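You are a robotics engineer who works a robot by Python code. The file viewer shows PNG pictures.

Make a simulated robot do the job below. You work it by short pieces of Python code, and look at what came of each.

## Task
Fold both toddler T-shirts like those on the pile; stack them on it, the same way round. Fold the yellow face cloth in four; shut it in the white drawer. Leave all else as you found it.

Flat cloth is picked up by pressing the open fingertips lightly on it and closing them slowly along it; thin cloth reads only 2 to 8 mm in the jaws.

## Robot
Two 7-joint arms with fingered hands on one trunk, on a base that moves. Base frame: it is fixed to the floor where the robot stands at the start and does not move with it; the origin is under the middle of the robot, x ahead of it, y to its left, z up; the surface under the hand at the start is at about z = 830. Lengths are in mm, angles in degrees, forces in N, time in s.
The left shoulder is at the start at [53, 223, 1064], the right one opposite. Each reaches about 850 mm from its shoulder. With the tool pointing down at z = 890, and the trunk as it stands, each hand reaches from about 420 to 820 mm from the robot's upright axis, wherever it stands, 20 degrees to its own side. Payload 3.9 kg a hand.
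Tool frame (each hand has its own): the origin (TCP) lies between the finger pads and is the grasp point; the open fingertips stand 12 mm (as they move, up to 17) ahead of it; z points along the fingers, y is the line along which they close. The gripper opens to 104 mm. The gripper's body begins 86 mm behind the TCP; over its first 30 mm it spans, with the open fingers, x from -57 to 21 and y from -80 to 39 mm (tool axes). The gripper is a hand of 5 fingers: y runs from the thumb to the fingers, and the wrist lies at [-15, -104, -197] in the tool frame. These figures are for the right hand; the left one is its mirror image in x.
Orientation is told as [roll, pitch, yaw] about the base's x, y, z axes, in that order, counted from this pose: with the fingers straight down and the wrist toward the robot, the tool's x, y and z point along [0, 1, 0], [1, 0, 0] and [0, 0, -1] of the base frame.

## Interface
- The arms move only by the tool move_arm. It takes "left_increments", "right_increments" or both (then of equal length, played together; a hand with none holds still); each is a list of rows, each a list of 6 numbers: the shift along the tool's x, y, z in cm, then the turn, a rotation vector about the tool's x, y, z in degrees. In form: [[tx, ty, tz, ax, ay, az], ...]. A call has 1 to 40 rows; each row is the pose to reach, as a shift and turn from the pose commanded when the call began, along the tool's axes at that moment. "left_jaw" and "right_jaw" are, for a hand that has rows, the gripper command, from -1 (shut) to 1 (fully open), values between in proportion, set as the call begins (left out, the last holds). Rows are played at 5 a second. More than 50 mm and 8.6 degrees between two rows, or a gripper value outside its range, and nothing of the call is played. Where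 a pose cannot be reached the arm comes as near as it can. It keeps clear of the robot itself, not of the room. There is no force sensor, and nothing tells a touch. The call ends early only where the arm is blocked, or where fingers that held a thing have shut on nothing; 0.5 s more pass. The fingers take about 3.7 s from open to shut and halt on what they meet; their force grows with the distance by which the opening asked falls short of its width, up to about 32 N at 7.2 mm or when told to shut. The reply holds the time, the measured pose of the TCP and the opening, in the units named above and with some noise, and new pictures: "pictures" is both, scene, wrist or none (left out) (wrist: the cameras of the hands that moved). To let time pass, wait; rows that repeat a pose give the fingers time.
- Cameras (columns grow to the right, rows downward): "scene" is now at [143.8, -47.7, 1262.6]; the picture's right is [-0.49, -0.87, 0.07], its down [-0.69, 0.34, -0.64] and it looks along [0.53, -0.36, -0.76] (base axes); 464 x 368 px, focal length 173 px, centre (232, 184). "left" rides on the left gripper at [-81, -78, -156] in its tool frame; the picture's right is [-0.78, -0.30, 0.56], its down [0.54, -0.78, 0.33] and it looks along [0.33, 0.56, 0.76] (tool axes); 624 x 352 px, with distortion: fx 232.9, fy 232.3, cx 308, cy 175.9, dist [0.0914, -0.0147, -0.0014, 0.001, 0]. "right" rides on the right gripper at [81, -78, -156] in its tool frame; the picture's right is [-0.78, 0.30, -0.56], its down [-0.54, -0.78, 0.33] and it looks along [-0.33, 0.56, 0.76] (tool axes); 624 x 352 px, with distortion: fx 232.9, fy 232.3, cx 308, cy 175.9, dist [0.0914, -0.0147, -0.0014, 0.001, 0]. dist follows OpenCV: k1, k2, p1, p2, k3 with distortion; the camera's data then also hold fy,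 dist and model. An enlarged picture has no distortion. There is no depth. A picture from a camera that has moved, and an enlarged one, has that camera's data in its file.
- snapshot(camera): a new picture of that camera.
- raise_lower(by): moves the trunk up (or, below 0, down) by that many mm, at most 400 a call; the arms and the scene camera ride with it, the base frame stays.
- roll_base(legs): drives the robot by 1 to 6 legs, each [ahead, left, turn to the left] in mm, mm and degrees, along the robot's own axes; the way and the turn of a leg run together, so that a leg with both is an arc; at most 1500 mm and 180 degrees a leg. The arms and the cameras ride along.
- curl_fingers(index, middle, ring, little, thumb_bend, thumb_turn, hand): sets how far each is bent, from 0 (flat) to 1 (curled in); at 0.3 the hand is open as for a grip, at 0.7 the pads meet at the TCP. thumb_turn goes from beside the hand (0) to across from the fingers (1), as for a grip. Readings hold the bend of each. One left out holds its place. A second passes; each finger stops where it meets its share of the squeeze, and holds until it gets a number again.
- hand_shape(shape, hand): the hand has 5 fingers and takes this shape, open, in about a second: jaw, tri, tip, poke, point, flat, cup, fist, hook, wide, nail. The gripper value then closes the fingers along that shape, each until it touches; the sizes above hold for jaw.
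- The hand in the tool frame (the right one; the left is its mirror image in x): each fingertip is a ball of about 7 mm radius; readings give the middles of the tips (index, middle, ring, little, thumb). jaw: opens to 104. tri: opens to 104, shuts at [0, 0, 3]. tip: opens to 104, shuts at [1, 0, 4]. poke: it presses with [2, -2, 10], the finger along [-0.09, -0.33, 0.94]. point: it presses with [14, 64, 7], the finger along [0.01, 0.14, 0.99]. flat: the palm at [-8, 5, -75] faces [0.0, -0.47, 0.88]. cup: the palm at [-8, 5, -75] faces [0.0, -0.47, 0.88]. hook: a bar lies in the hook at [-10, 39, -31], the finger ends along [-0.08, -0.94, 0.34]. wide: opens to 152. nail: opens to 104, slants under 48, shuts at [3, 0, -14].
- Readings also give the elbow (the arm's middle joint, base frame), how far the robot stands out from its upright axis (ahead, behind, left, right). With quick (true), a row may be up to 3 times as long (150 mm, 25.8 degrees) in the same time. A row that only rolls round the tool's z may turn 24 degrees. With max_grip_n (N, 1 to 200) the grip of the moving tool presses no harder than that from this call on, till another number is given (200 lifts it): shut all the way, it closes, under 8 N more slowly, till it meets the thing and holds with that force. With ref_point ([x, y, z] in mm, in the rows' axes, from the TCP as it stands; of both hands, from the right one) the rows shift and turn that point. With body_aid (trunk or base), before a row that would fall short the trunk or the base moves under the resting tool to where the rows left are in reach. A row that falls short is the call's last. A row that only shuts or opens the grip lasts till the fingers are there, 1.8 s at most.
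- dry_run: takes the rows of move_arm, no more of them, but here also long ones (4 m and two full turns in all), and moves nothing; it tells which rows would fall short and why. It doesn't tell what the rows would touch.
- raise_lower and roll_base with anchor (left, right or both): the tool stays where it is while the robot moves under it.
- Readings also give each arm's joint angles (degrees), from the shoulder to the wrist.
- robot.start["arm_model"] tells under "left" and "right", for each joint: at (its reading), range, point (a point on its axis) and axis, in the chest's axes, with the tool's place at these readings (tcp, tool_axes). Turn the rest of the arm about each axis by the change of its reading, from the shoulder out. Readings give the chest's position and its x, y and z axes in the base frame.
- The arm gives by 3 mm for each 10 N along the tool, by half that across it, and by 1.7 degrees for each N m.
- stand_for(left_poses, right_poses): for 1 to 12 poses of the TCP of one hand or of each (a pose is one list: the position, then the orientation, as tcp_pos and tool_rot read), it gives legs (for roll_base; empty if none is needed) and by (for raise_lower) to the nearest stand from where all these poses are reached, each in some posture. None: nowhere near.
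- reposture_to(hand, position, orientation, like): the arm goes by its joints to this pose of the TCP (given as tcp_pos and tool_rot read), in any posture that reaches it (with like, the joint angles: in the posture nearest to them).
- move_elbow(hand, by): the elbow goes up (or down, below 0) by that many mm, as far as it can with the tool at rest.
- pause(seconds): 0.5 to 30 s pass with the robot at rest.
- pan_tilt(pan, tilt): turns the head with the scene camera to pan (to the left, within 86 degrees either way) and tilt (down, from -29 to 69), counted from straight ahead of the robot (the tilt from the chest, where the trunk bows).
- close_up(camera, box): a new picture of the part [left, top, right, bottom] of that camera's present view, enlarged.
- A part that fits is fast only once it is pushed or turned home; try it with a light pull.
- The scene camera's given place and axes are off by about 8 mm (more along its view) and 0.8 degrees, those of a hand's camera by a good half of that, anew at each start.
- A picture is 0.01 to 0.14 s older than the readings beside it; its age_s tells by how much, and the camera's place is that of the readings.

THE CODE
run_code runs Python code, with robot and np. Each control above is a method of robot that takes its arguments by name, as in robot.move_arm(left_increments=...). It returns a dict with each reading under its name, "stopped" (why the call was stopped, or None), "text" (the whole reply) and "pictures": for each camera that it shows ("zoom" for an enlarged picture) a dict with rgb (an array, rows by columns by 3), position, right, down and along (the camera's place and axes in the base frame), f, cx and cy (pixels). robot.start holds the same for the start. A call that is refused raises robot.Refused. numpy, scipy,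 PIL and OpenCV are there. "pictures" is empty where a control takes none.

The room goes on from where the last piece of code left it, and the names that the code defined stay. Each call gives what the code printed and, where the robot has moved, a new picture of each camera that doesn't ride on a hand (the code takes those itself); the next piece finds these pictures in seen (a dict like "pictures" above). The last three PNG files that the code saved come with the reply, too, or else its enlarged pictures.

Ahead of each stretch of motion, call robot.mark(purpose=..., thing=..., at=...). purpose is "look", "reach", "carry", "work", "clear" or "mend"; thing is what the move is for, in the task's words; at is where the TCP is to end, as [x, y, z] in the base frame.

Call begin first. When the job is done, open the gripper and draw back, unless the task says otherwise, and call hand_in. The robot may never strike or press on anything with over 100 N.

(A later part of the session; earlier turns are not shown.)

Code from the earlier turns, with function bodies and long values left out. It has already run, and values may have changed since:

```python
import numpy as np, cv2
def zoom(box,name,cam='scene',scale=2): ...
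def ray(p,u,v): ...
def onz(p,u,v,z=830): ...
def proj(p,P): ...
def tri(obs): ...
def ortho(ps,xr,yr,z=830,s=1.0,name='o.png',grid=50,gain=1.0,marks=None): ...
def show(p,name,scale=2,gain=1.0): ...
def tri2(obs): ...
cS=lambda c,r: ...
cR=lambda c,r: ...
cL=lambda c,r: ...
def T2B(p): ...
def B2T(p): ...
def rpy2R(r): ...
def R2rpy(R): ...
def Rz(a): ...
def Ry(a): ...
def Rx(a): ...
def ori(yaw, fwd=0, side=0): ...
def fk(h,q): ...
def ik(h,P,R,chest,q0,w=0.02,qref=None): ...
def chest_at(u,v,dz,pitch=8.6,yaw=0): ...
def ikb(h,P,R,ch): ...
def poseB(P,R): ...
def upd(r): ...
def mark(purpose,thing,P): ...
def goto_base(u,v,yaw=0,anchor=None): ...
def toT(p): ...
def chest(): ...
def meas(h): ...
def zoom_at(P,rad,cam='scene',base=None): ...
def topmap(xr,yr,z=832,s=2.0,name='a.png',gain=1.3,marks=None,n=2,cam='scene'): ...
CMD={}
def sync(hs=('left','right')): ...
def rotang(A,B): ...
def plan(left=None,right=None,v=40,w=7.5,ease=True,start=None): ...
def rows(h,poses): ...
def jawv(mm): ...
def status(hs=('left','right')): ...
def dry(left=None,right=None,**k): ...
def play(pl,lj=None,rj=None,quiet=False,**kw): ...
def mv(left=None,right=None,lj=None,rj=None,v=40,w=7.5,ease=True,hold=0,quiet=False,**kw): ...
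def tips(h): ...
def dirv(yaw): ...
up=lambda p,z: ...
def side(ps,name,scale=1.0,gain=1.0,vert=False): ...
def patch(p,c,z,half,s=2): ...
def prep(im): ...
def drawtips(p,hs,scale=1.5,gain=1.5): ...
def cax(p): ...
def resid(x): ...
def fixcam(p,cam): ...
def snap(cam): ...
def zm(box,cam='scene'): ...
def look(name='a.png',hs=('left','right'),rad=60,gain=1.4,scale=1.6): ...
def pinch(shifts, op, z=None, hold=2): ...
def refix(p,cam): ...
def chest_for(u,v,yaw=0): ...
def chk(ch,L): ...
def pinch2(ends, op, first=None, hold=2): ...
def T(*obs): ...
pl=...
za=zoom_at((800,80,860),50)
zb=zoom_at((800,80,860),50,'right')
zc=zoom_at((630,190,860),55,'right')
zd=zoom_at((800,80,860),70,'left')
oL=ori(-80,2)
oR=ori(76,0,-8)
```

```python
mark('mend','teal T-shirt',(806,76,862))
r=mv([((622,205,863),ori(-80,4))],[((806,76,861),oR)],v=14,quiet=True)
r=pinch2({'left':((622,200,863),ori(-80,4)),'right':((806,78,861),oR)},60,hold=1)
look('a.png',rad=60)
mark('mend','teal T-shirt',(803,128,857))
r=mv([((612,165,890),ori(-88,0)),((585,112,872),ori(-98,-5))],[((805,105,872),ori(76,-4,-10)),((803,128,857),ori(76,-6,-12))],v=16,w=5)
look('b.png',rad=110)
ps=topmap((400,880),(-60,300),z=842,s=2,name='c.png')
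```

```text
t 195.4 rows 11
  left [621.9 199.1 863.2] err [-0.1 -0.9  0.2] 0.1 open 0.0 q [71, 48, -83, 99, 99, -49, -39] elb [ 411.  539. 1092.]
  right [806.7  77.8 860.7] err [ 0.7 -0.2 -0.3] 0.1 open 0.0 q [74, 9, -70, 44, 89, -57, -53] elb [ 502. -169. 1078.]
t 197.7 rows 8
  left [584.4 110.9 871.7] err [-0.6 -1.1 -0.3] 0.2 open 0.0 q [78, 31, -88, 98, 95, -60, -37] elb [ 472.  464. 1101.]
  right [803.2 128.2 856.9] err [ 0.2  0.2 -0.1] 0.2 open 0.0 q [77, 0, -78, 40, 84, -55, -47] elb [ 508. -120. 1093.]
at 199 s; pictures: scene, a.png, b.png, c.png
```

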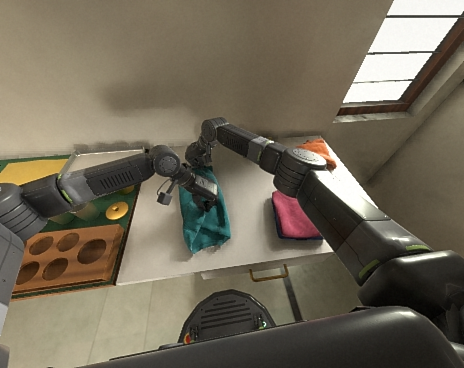

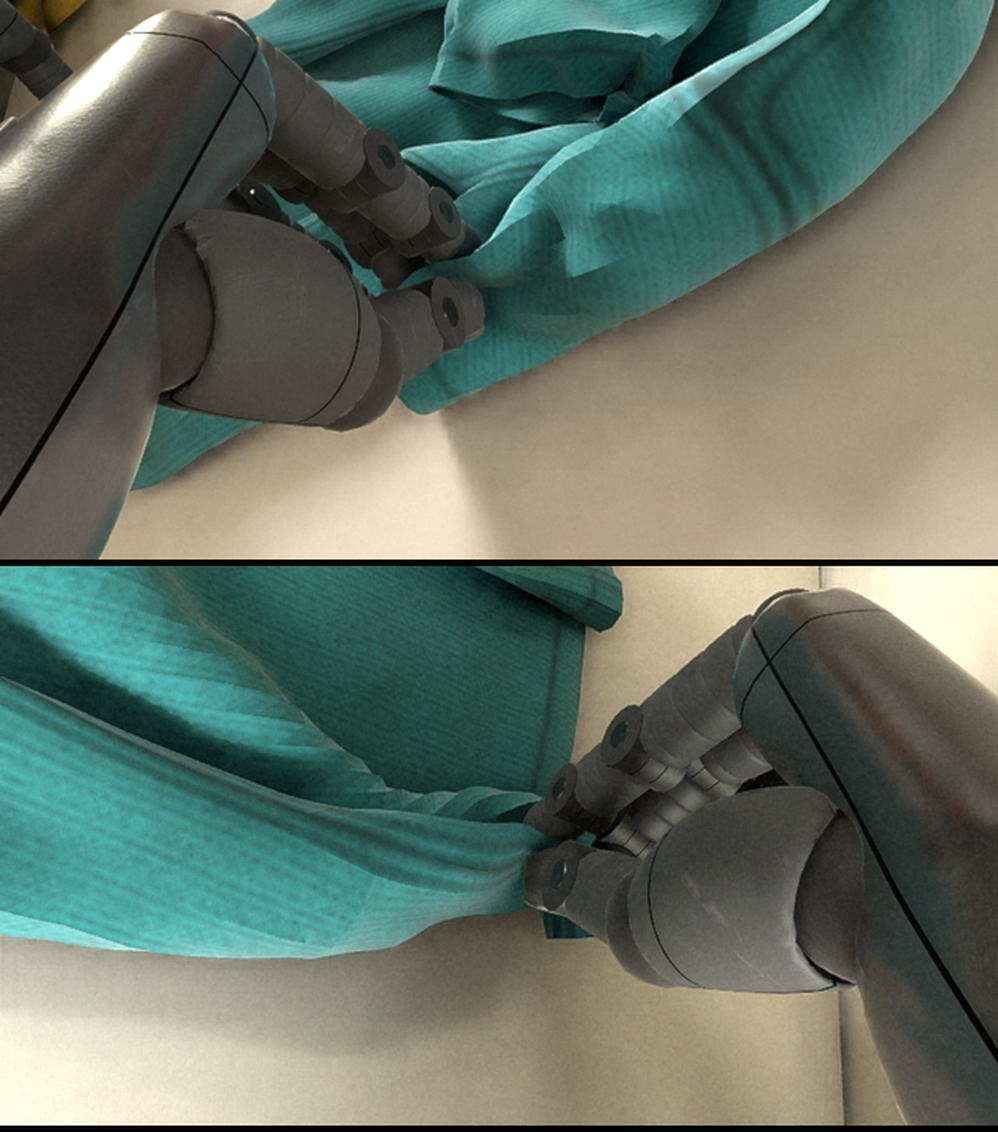

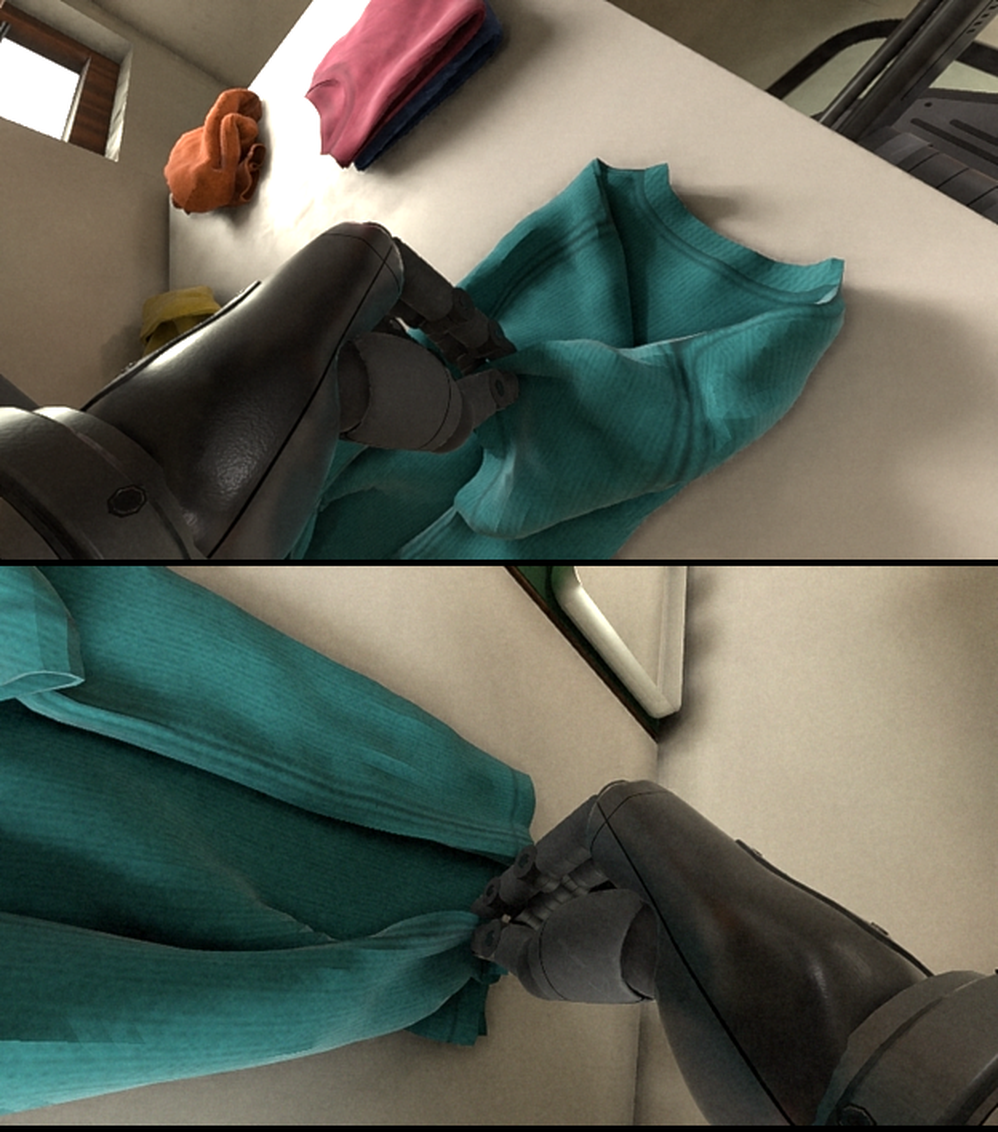

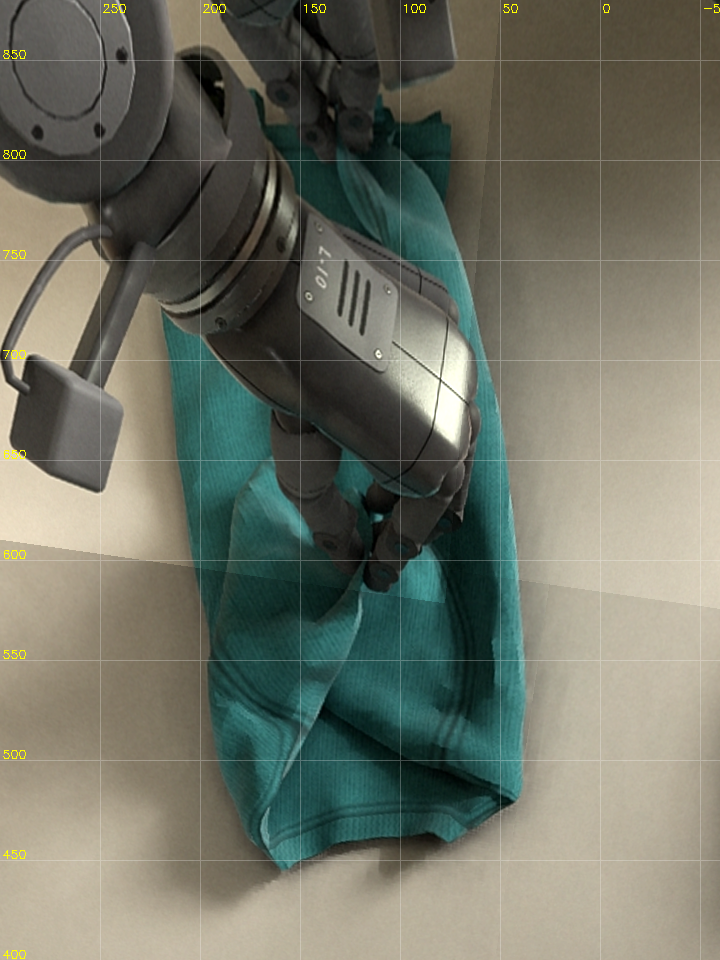

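```python
mark('clear','teal T-shirt',(690,20,935))
pl=plan([((583,108,872),ori(-96,0)),((575,82,874),ori(-92,4)),((555,110,925),ori(-80,2)),((490,200,930),ori(-56,4))],[((803,130,856),ori(76,-2,-10)),((803,150,860),ori(74,4,-10)),((785,120,925),ori(68,4,-6)),((640,-10,935),ori(58,4))],v=22,w=6)
for h in pl: pl[h]=[CMD[h]]*3+pl[h]
r=play(pl,lj=36,rj=36)
look('b.png',rad=130)
ps=topmap((400,880),(-60,300),z=840,s=2,name='a.png')
```

```text
t 204.7 rows 19
  left [489.9 198.6 930.7] err [-0.1 -1.4  0.7] 0.1 open 38.1 q [74, 64, -84, 141, 60, -52, 27] elb [ 348.  594. 1125.]
  right [639.7 -10.5 934.7] err [-0.3 -0.5 -0.3] 0.2 open 37.2 q [72, 47, -73, 108, 78, -55, 0] elb [ 415. -364. 1099.]
at 205 s; pictures: scene, b.png, a.png
```

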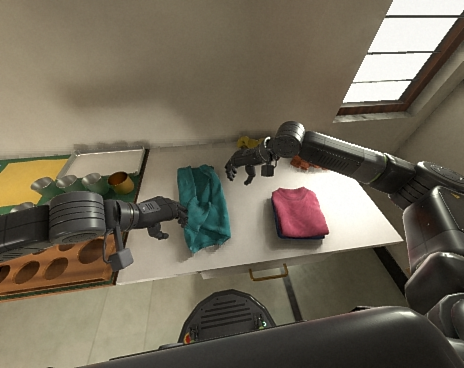

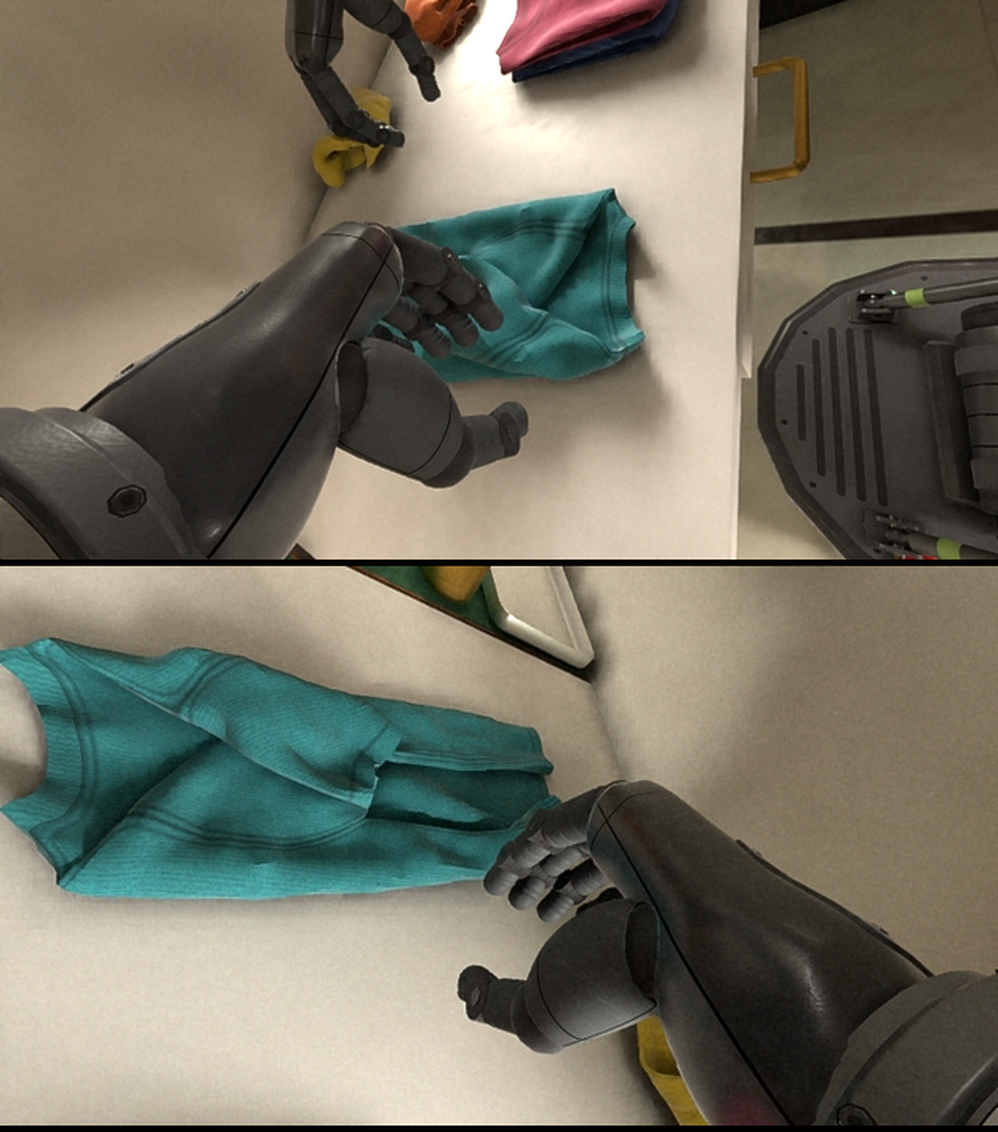

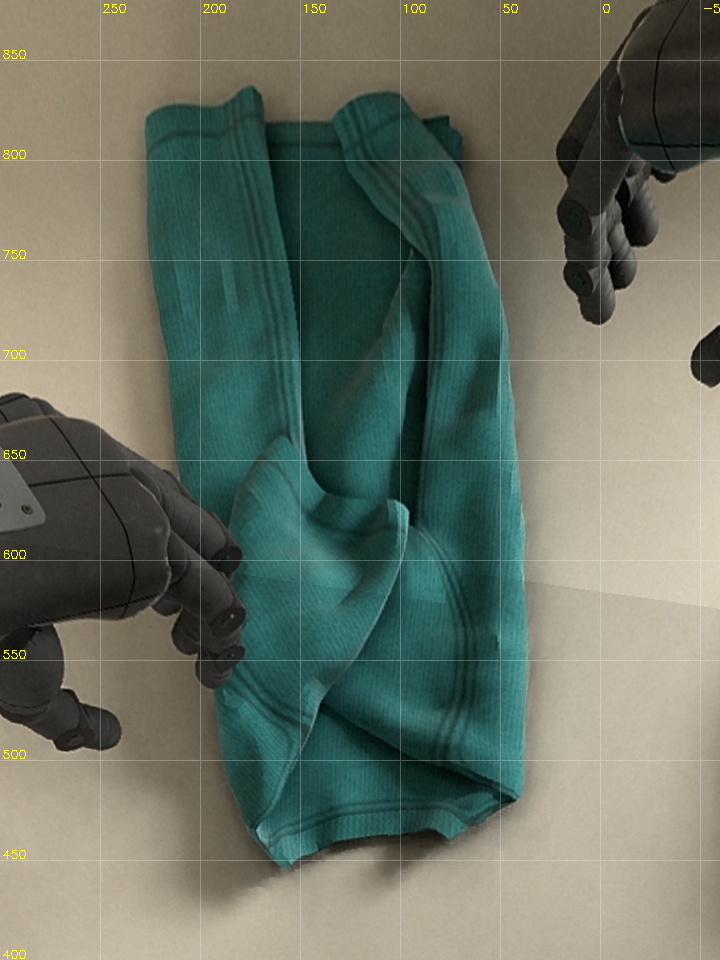

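```python
OP=38;half=26
oL=ori(-45,4);oR=ori(47,4)
pL=np.array([463,190,0])+dirv(-45)*half;pR=np.array([473,36,0])+dirv(47)*half
Lw=[(up(pL,905)+[3,8,0],oL),(up(pL,878),oL)];Rw=[(up(pR,915)+[30,-15,0],oR),(up(pR,878),oR)]
r=dry(Lw+[(up(pL,844),oL),((640,185,975),ori(-40,0)),((800,203,870),ori(-38,-8)),((835,208,872),ori(-32,2))],Rw+[(up(pR,844),oR),((650,70,975),ori(50,0)),((803,85,870),ori(48,-8)),((838,85,872),ori(42,2))])
if 'every row' in r['text']:
    mark('reach','teal T-shirt',up(pR,878))
    r=mv(Lw,Rw,lj=OP,rj=OP)
    side([ortho(snap('left'),(420,620),(0,240),840,2.6,None,marks=list(tips('left'))),ortho(snap('right'),(420,620),(0,240),840,2.6,None,marks=list(tips('right')))],'b.png',1,1.3)
```

```text
dry 20 every row is in reach
left fingertips at the last pose, as now bent (base frame): [[870.0, -76.0, 868.0], [883.0, -65.0, 869.0], [897.0, -55.0, 873.0], [908.0, -47.0, 885.0], [841.0, -33.0, 869.0]]
right fingertips at the last pose, as now bent (base frame): [[845.0, -155.0, 869.0], [852.0, -171.0, 870.0], [859.0, -186.0, 873.0], [867.0, -199.0, 885.0], [801.0, -182.0, 868.0]]
t 207.0 rows 6
  left [481.9 171.3 878.6] err [ 0.5 -0.3  0.6] 0.3 open 39.0 q [64, 55, -88, 142, 34, -60, 50] elb [ 373.  566. 1079.]
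  right [491.6  54.5 878.4] err [ 0.8 -0.5  0.4] 0.3 open 37.5 q [59, 43, -81, 137, 34, -68, 47] elb [ 404. -344. 1038.]
at 207 s; pictures: scene, b.png
```

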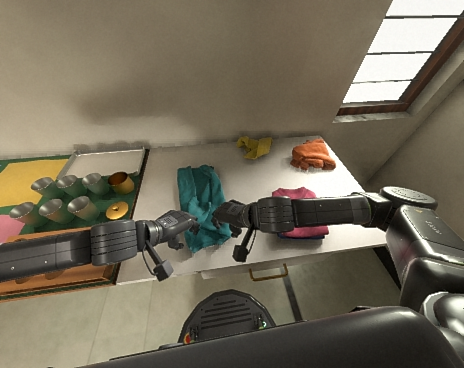

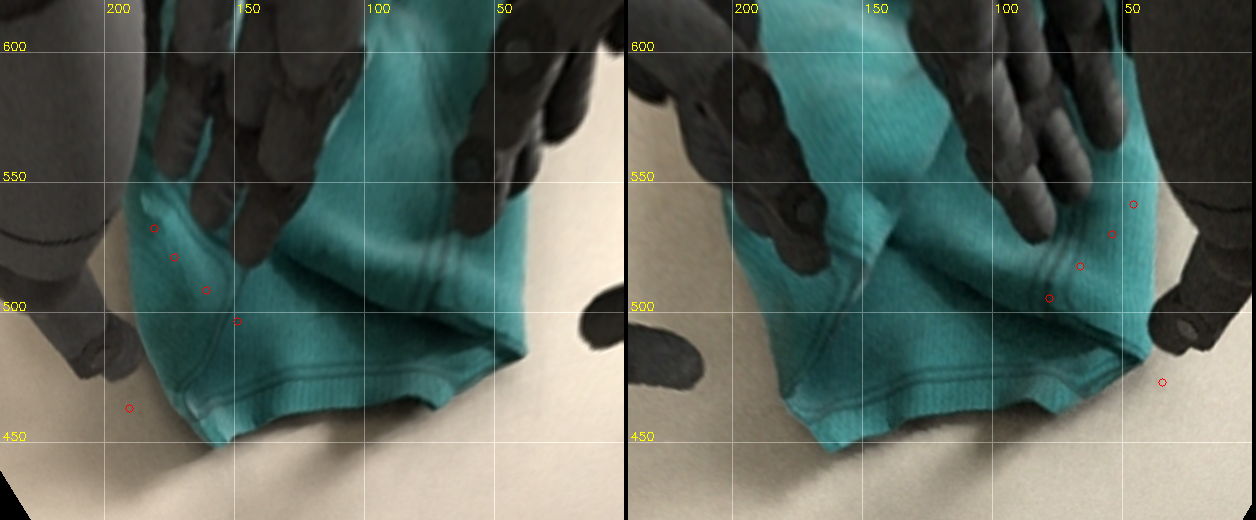

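```python
pL=pL+[6,1,0];pR=pR+[0,1,0]
mark('work','teal T-shirt',up(pR,842))
r=mv([(up(pL,842),oL)],[(up(pR,842),oR)],v=14,quiet=True)
r=pinch2({'left':(up(pL+dirv(-45)*7,842.5),ori(-45,8)),'right':(up(pR+dirv(47)*9,842.5),ori(47,8))},OP)
look('a.png',rad=60)
mark('work','teal T-shirt',(700,76,955))
r=mv([((512,172,905),ori(-44,6)),((595,184,965),ori(-42,2)),((692,196,958),ori(-40,-4))],[((518,62,905),ori(48,6)),((602,68,965),ori(49,2)),((700,77,955),ori(50,-4))],v=28)
look('b.png',rad=100)
show(zoom_at((690,135,880),150),'c.png',2.2,1.3)
```

```text
t 210.4 rows 8
  left [492.7 166.6 845.2] err [ 0.4 -1.1  2.7] 0.3 open 0.0 q [57, 55, -88, 137, 23, -53, 51] elb [ 358.  567. 1056.]
  right [497.   62.9 845.1] err [0.1 0.3 2.6] 0.4 open 0.0 q [52, 43, -83, 133, 24, -61, 47] elb [ 386. -345. 1014.]
t 214.3 rows 11
  left [691.9 195.6 957.8] err [-0.1 -0.4 -0.2] 0.3 open 0.0 q [84, 41, -81, 99, 74, -63, 20] elb [ 450.  509. 1140.]
  right [700.1  76.7 954.4] err [ 0.1 -0.3 -0.6] 0.1 open 0.0 q [80, 25, -74, 88, 72, -67, 12] elb [ 490. -256. 1112.]
at 216 s; pictures: scene, a.png, b.png, c.png
```

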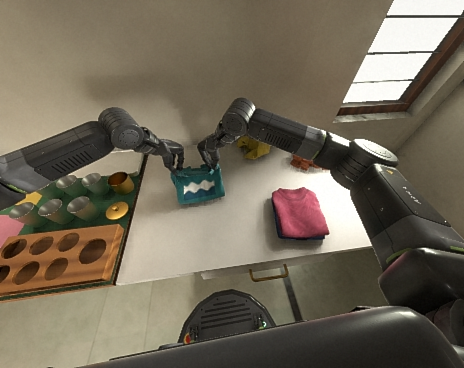

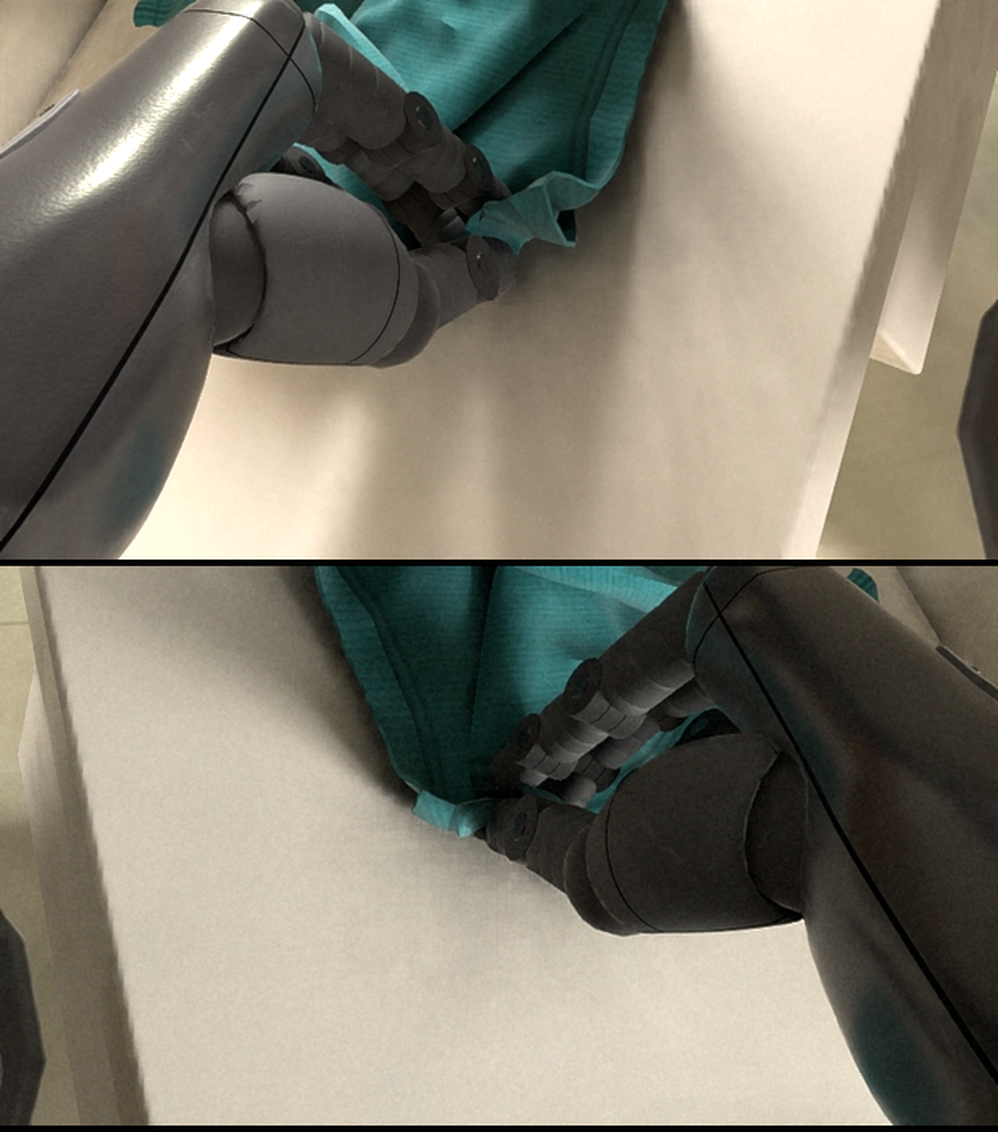

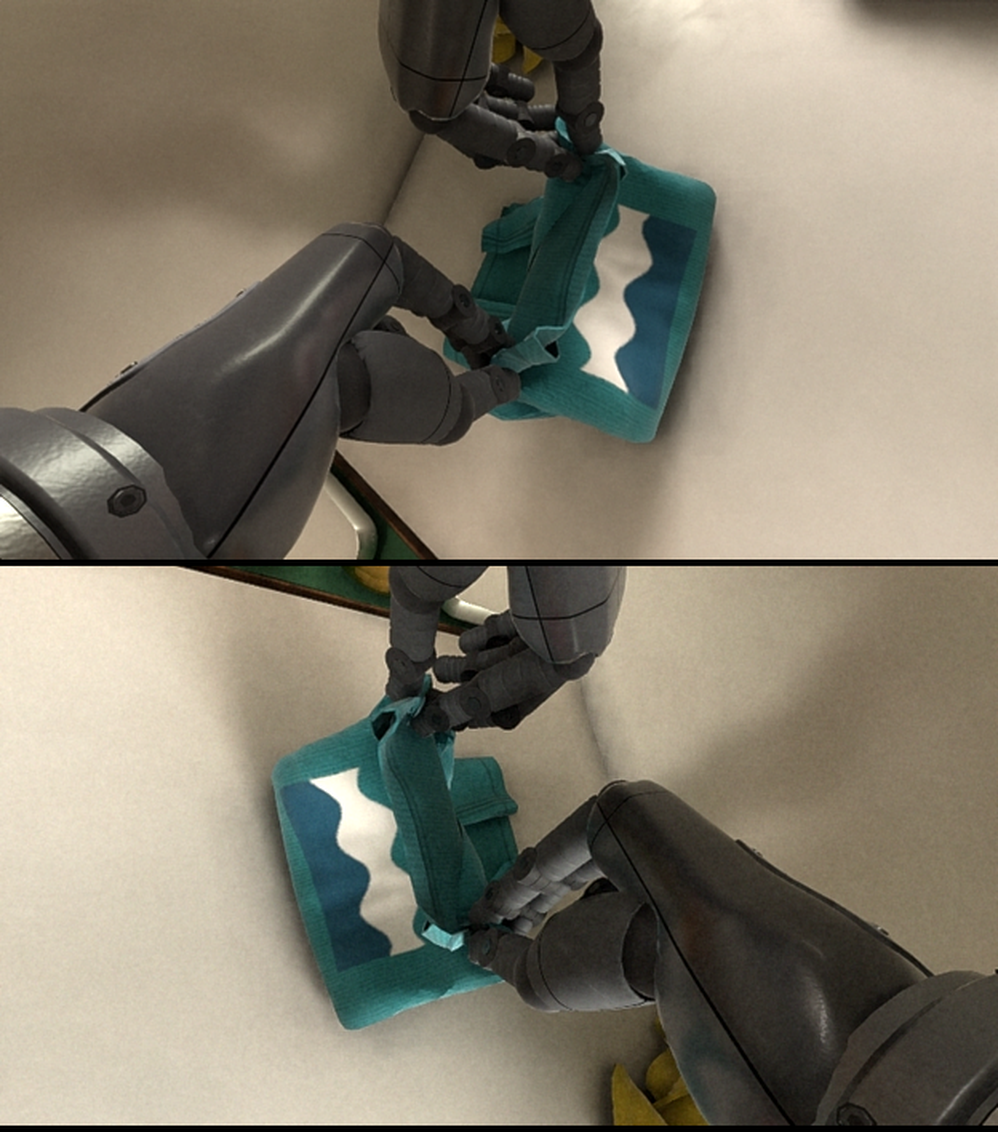

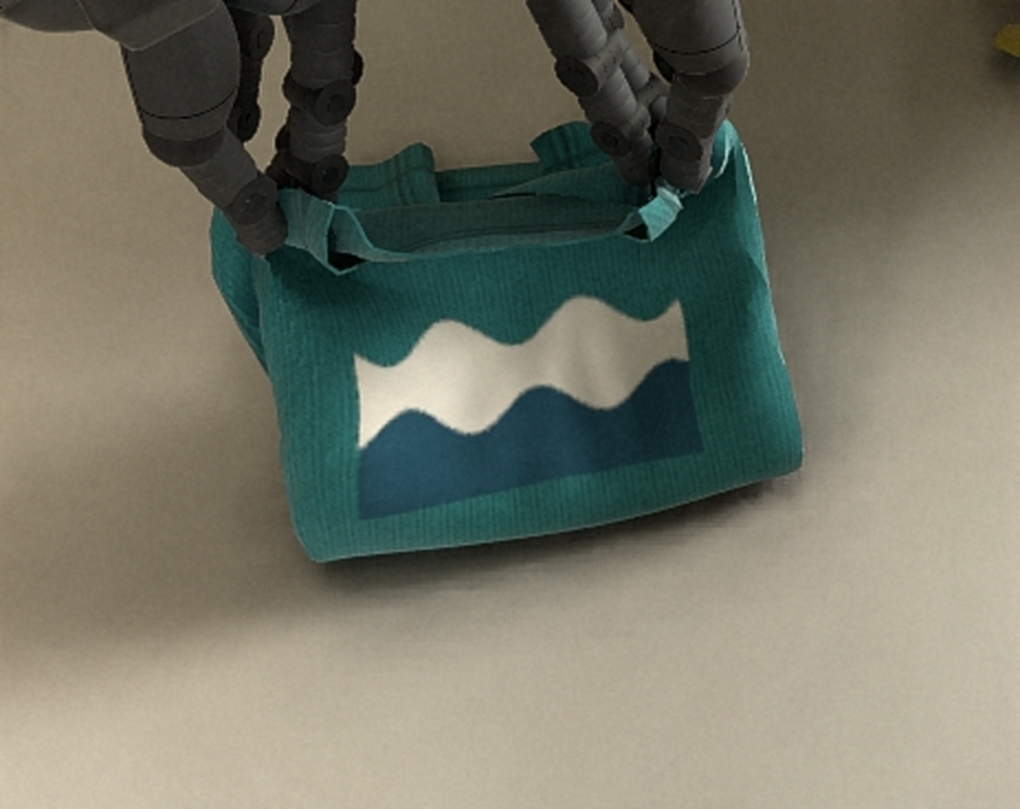

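```python
mark('work','teal T-shirt',(800,86,868))
r=mv([((758,203,918),ori(-38,-8)),((788,207,868),ori(-38,-6))],[((768,83,918),ori(48,-8)),((800,86,868),ori(48,-6))],v=24)
look('b.png',rad=100)
ps=topmap((590,880),(0,290),z=848,s=3,name='a.png',n=1)
```

```text
t 217.5 rows 7
  left [787.7 206.7 867.2] err [-0.3 -0.3 -0.8] 0.3 open 0.0 q [78, 27, -82, 66, 78, -55, 1] elb [ 482.  442. 1102.]
  right [799.9  85.7 867.5] err [-0.1 -0.3 -0.5] 0.4 open 0.0 q [76, 8, -74, 48, 74, -59, -11] elb [ 506. -160. 1088.]
at 219 s; pictures: scene, b.png, a.png
```

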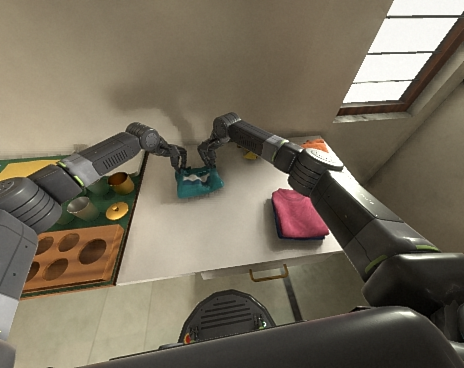

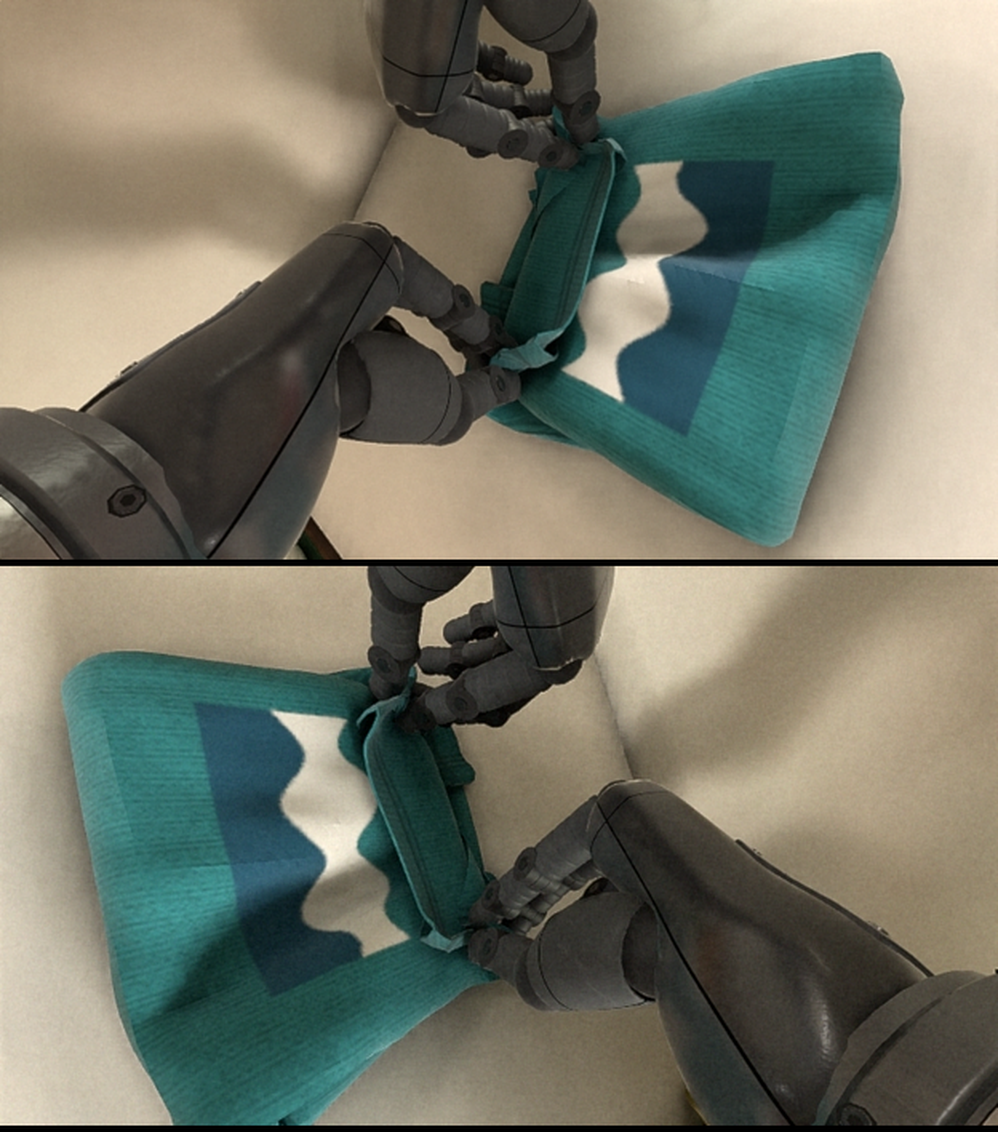

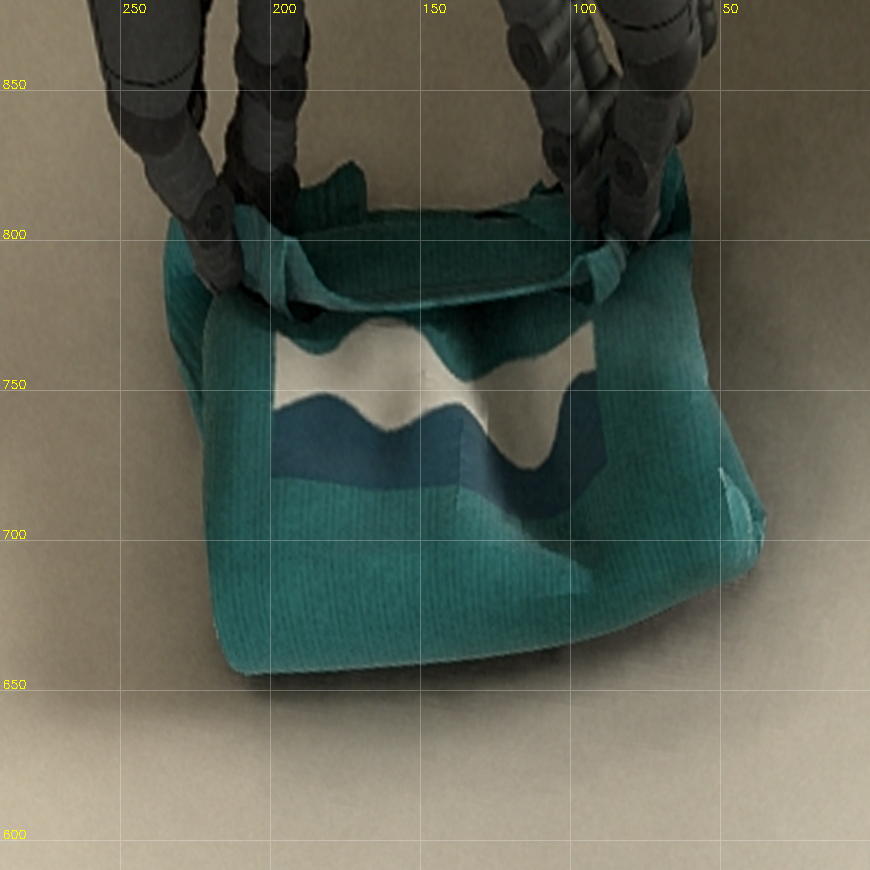

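```python
mark('work','teal T-shirt',(733,80,872))
r=mv([((735,202,925),ori(-38,-6)),((690,198,945),ori(-38,-6)),((705,200,905),ori(-38,-8)),((728,203,872),ori(-38,-8))],[((740,80,925),ori(48,-6)),((692,76,945),ori(48,-6)),((708,78,905),ori(48,-8)),((733,80,872),ori(48,-8))],v=24)
look('b.png',rad=100)
ps=topmap((590,880),(0,290),z=848,s=3,name='a.png',n=1)
```

```text
t 221.5 rows 11
  left [728.2 202.5 871.6] err [ 0.2 -0.5 -0.4] 0.4 open 0.0 q [78, 34, -84, 84, 72, -58, 13] elb [ 465.  477. 1106.]
  right [733.   79.8 871.3] err [ 0.  -0.2 -0.7] 0.1 open 0.0 q [75, 18, -78, 73, 70, -62, 6] elb [ 496. -218. 1084.]
at 222 s; pictures: scene, b.png, a.png
```

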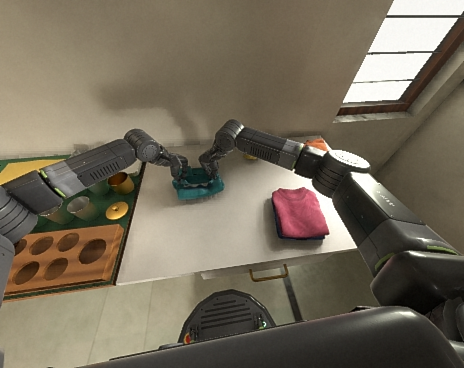

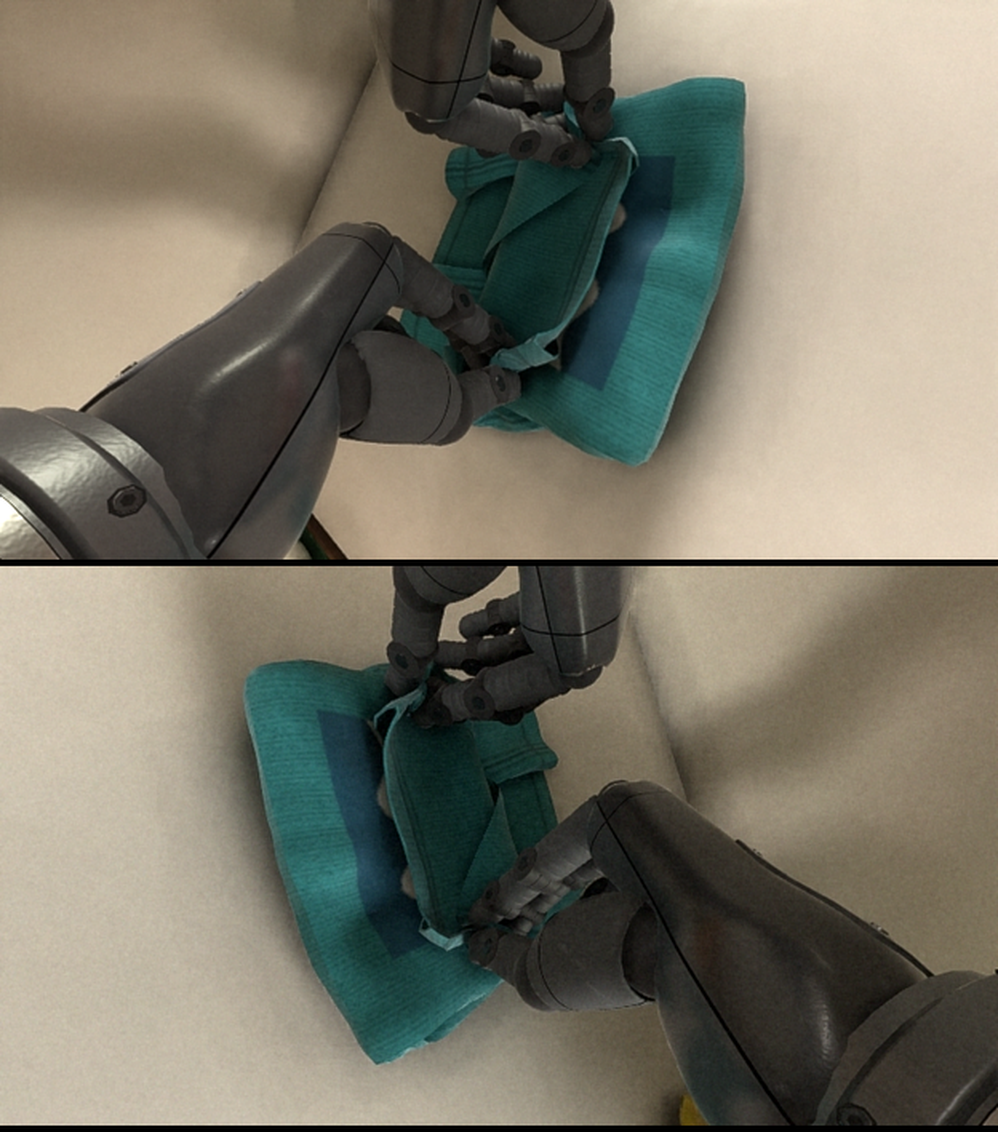

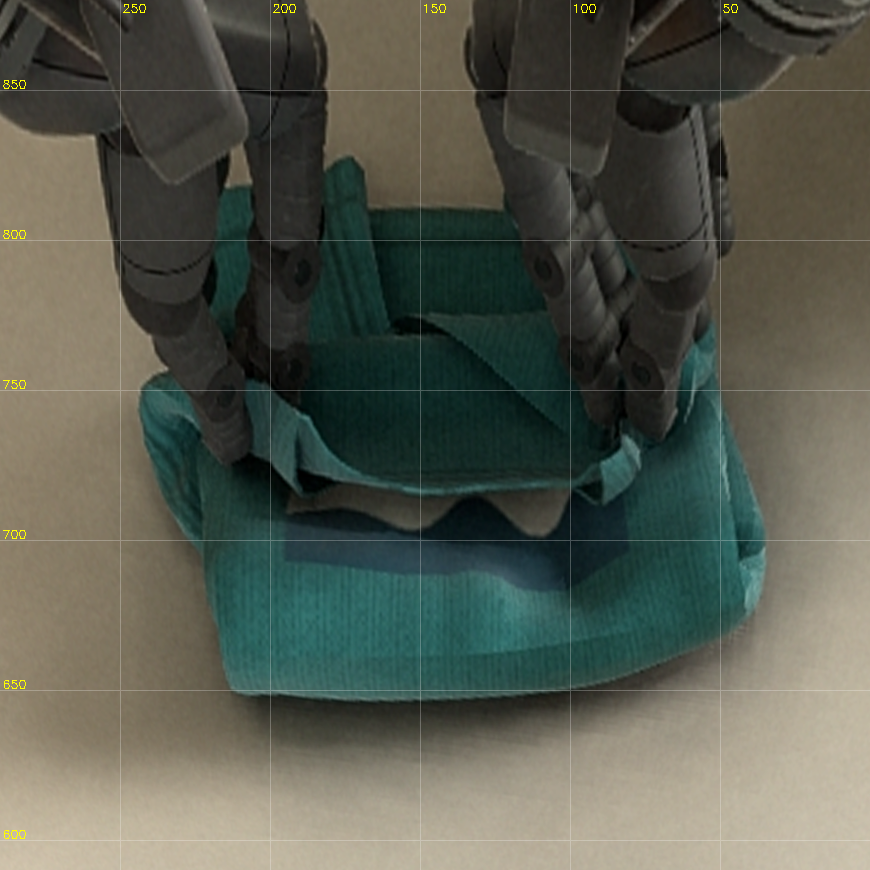

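```python
mark('clear','teal T-shirt',(830,60,925))
pl=plan([((730,202,873),ori(-36,-2)),((775,198,874),ori(-32,4)),((832,200,872),ori(-30,6)),((835,215,925),ori(-32,4))],[((735,80,873),ori(46,-2)),((780,80,874),ori(38,4)),((838,80,872),ori(34,6)),((838,68,925),ori(36,4))],v=18,w=5)
for h in pl: pl[h]=[pl[h][0]]*2+pl[h]
r=play(pl,lj=32,rj=32)
look('b.png',rad=140)
ps=topmap((590,880),(0,290),z=848,s=3,name='a.png',n=1)
```

```text
t 225.4 rows 14
  left [835.1 214.7 924.2] err [ 0.1 -0.3 -0.8] 0.2 open 32.1 q [81, 29, -80, 65, 76, -49, 5] elb [ 483.  450. 1119.]
  right [838.5  67.7 924.3] err [ 0.5 -0.3 -0.7] 0.1 open 32.1 q [78, 14, -73, 56, 68, -53, 5] elb [ 505. -194. 1102.]
at 225 s; pictures: scene, b.png, a.png
```

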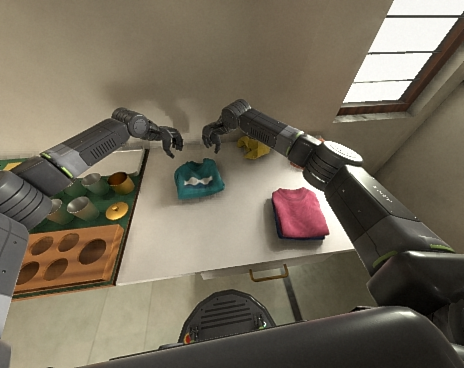

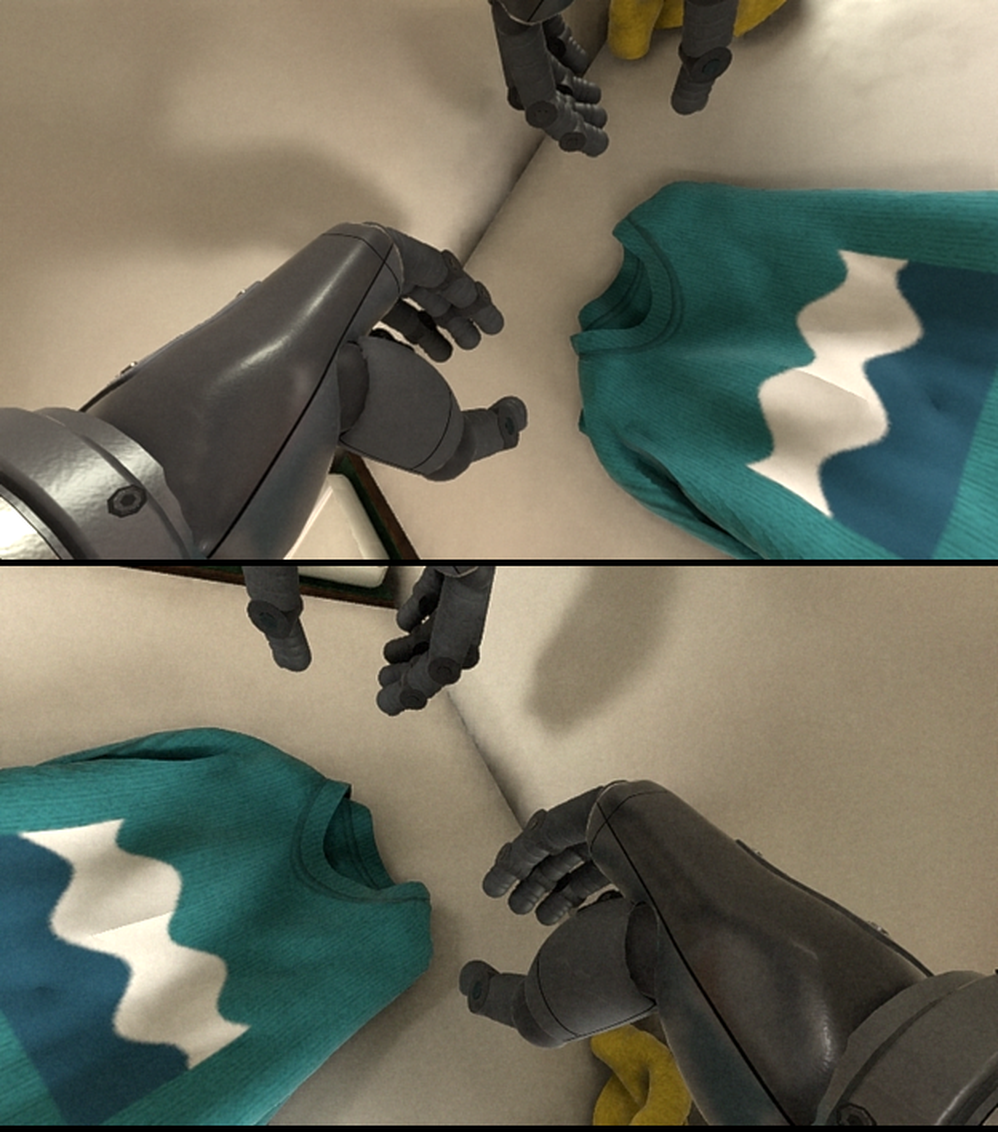

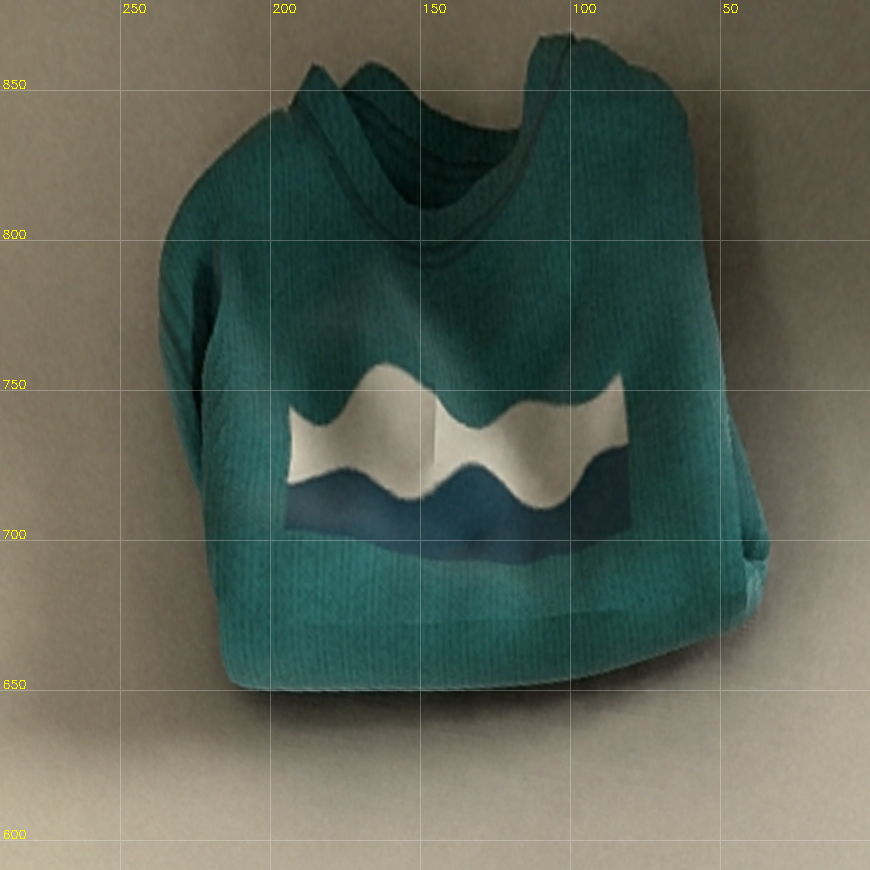

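```python
zs=zoom_at((750,140,850),120);zl=zoom_at((750,150,850),110,'left');zr=zoom_at((750,130,850),110,'right')
side([ortho(z,(600,900),(0,280),850,1.9,None) for z in(zl,zs,zr)],'a.png',1,1.4)
side([zl,zr],'b.png',1.6,1.3,vert=True)
def stereo(pa,pb,c,zs_=np.arange(832,920,2.),half=10):
    best=[]
    for z in zs_:
        a=prep(patch(pa,c,z,half));b=prep(patch(pb,c,z,half));a=a-a.mean((0,1));b=b-b.mean((0,1))
        best.append((a*b).sum()/np.sqrt((a*a).sum()*(b*b).sum()+1e-9))
    i=int(np.argmax(best));return zs_[i],round(float(best[i]),2)
for c in[(730,185),(735,150),(735,90),(695,120),(800,148),(845,105)]:print(c,stereo(zl,zs,c,half=14),stereo(zr,zs,c,half=14),stereo(zl,zr,c,half=14))
```

```text
(730, 185) (np.float64(856.0), 0.95) (np.float64(856.0), 0.97) (np.float64(860.0), 0.98)
(735, 150) (np.float64(860.0), 0.89) (np.float64(860.0), 0.91) (np.float64(864.0), 0.98)
(735, 90) (np.float64(856.0), 0.9) (np.float64(856.0), 0.95) (np.float64(858.0), 0.95)
(695, 120) (np.float64(872.0), 0.46) (np.float64(880.0), 0.67) (np.float64(906.0), 0.71)
(800, 148) (np.float64(844.0), 0.91) (np.float64(846.0), 0.9) (np.float64(850.0), 0.8)
(845, 105) (np.float64(860.0), 0.77) (np.float64(860.0), 0.83) (np.float64(862.0), 0.93)
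at 225 s; pictures: a.png, b.png
```

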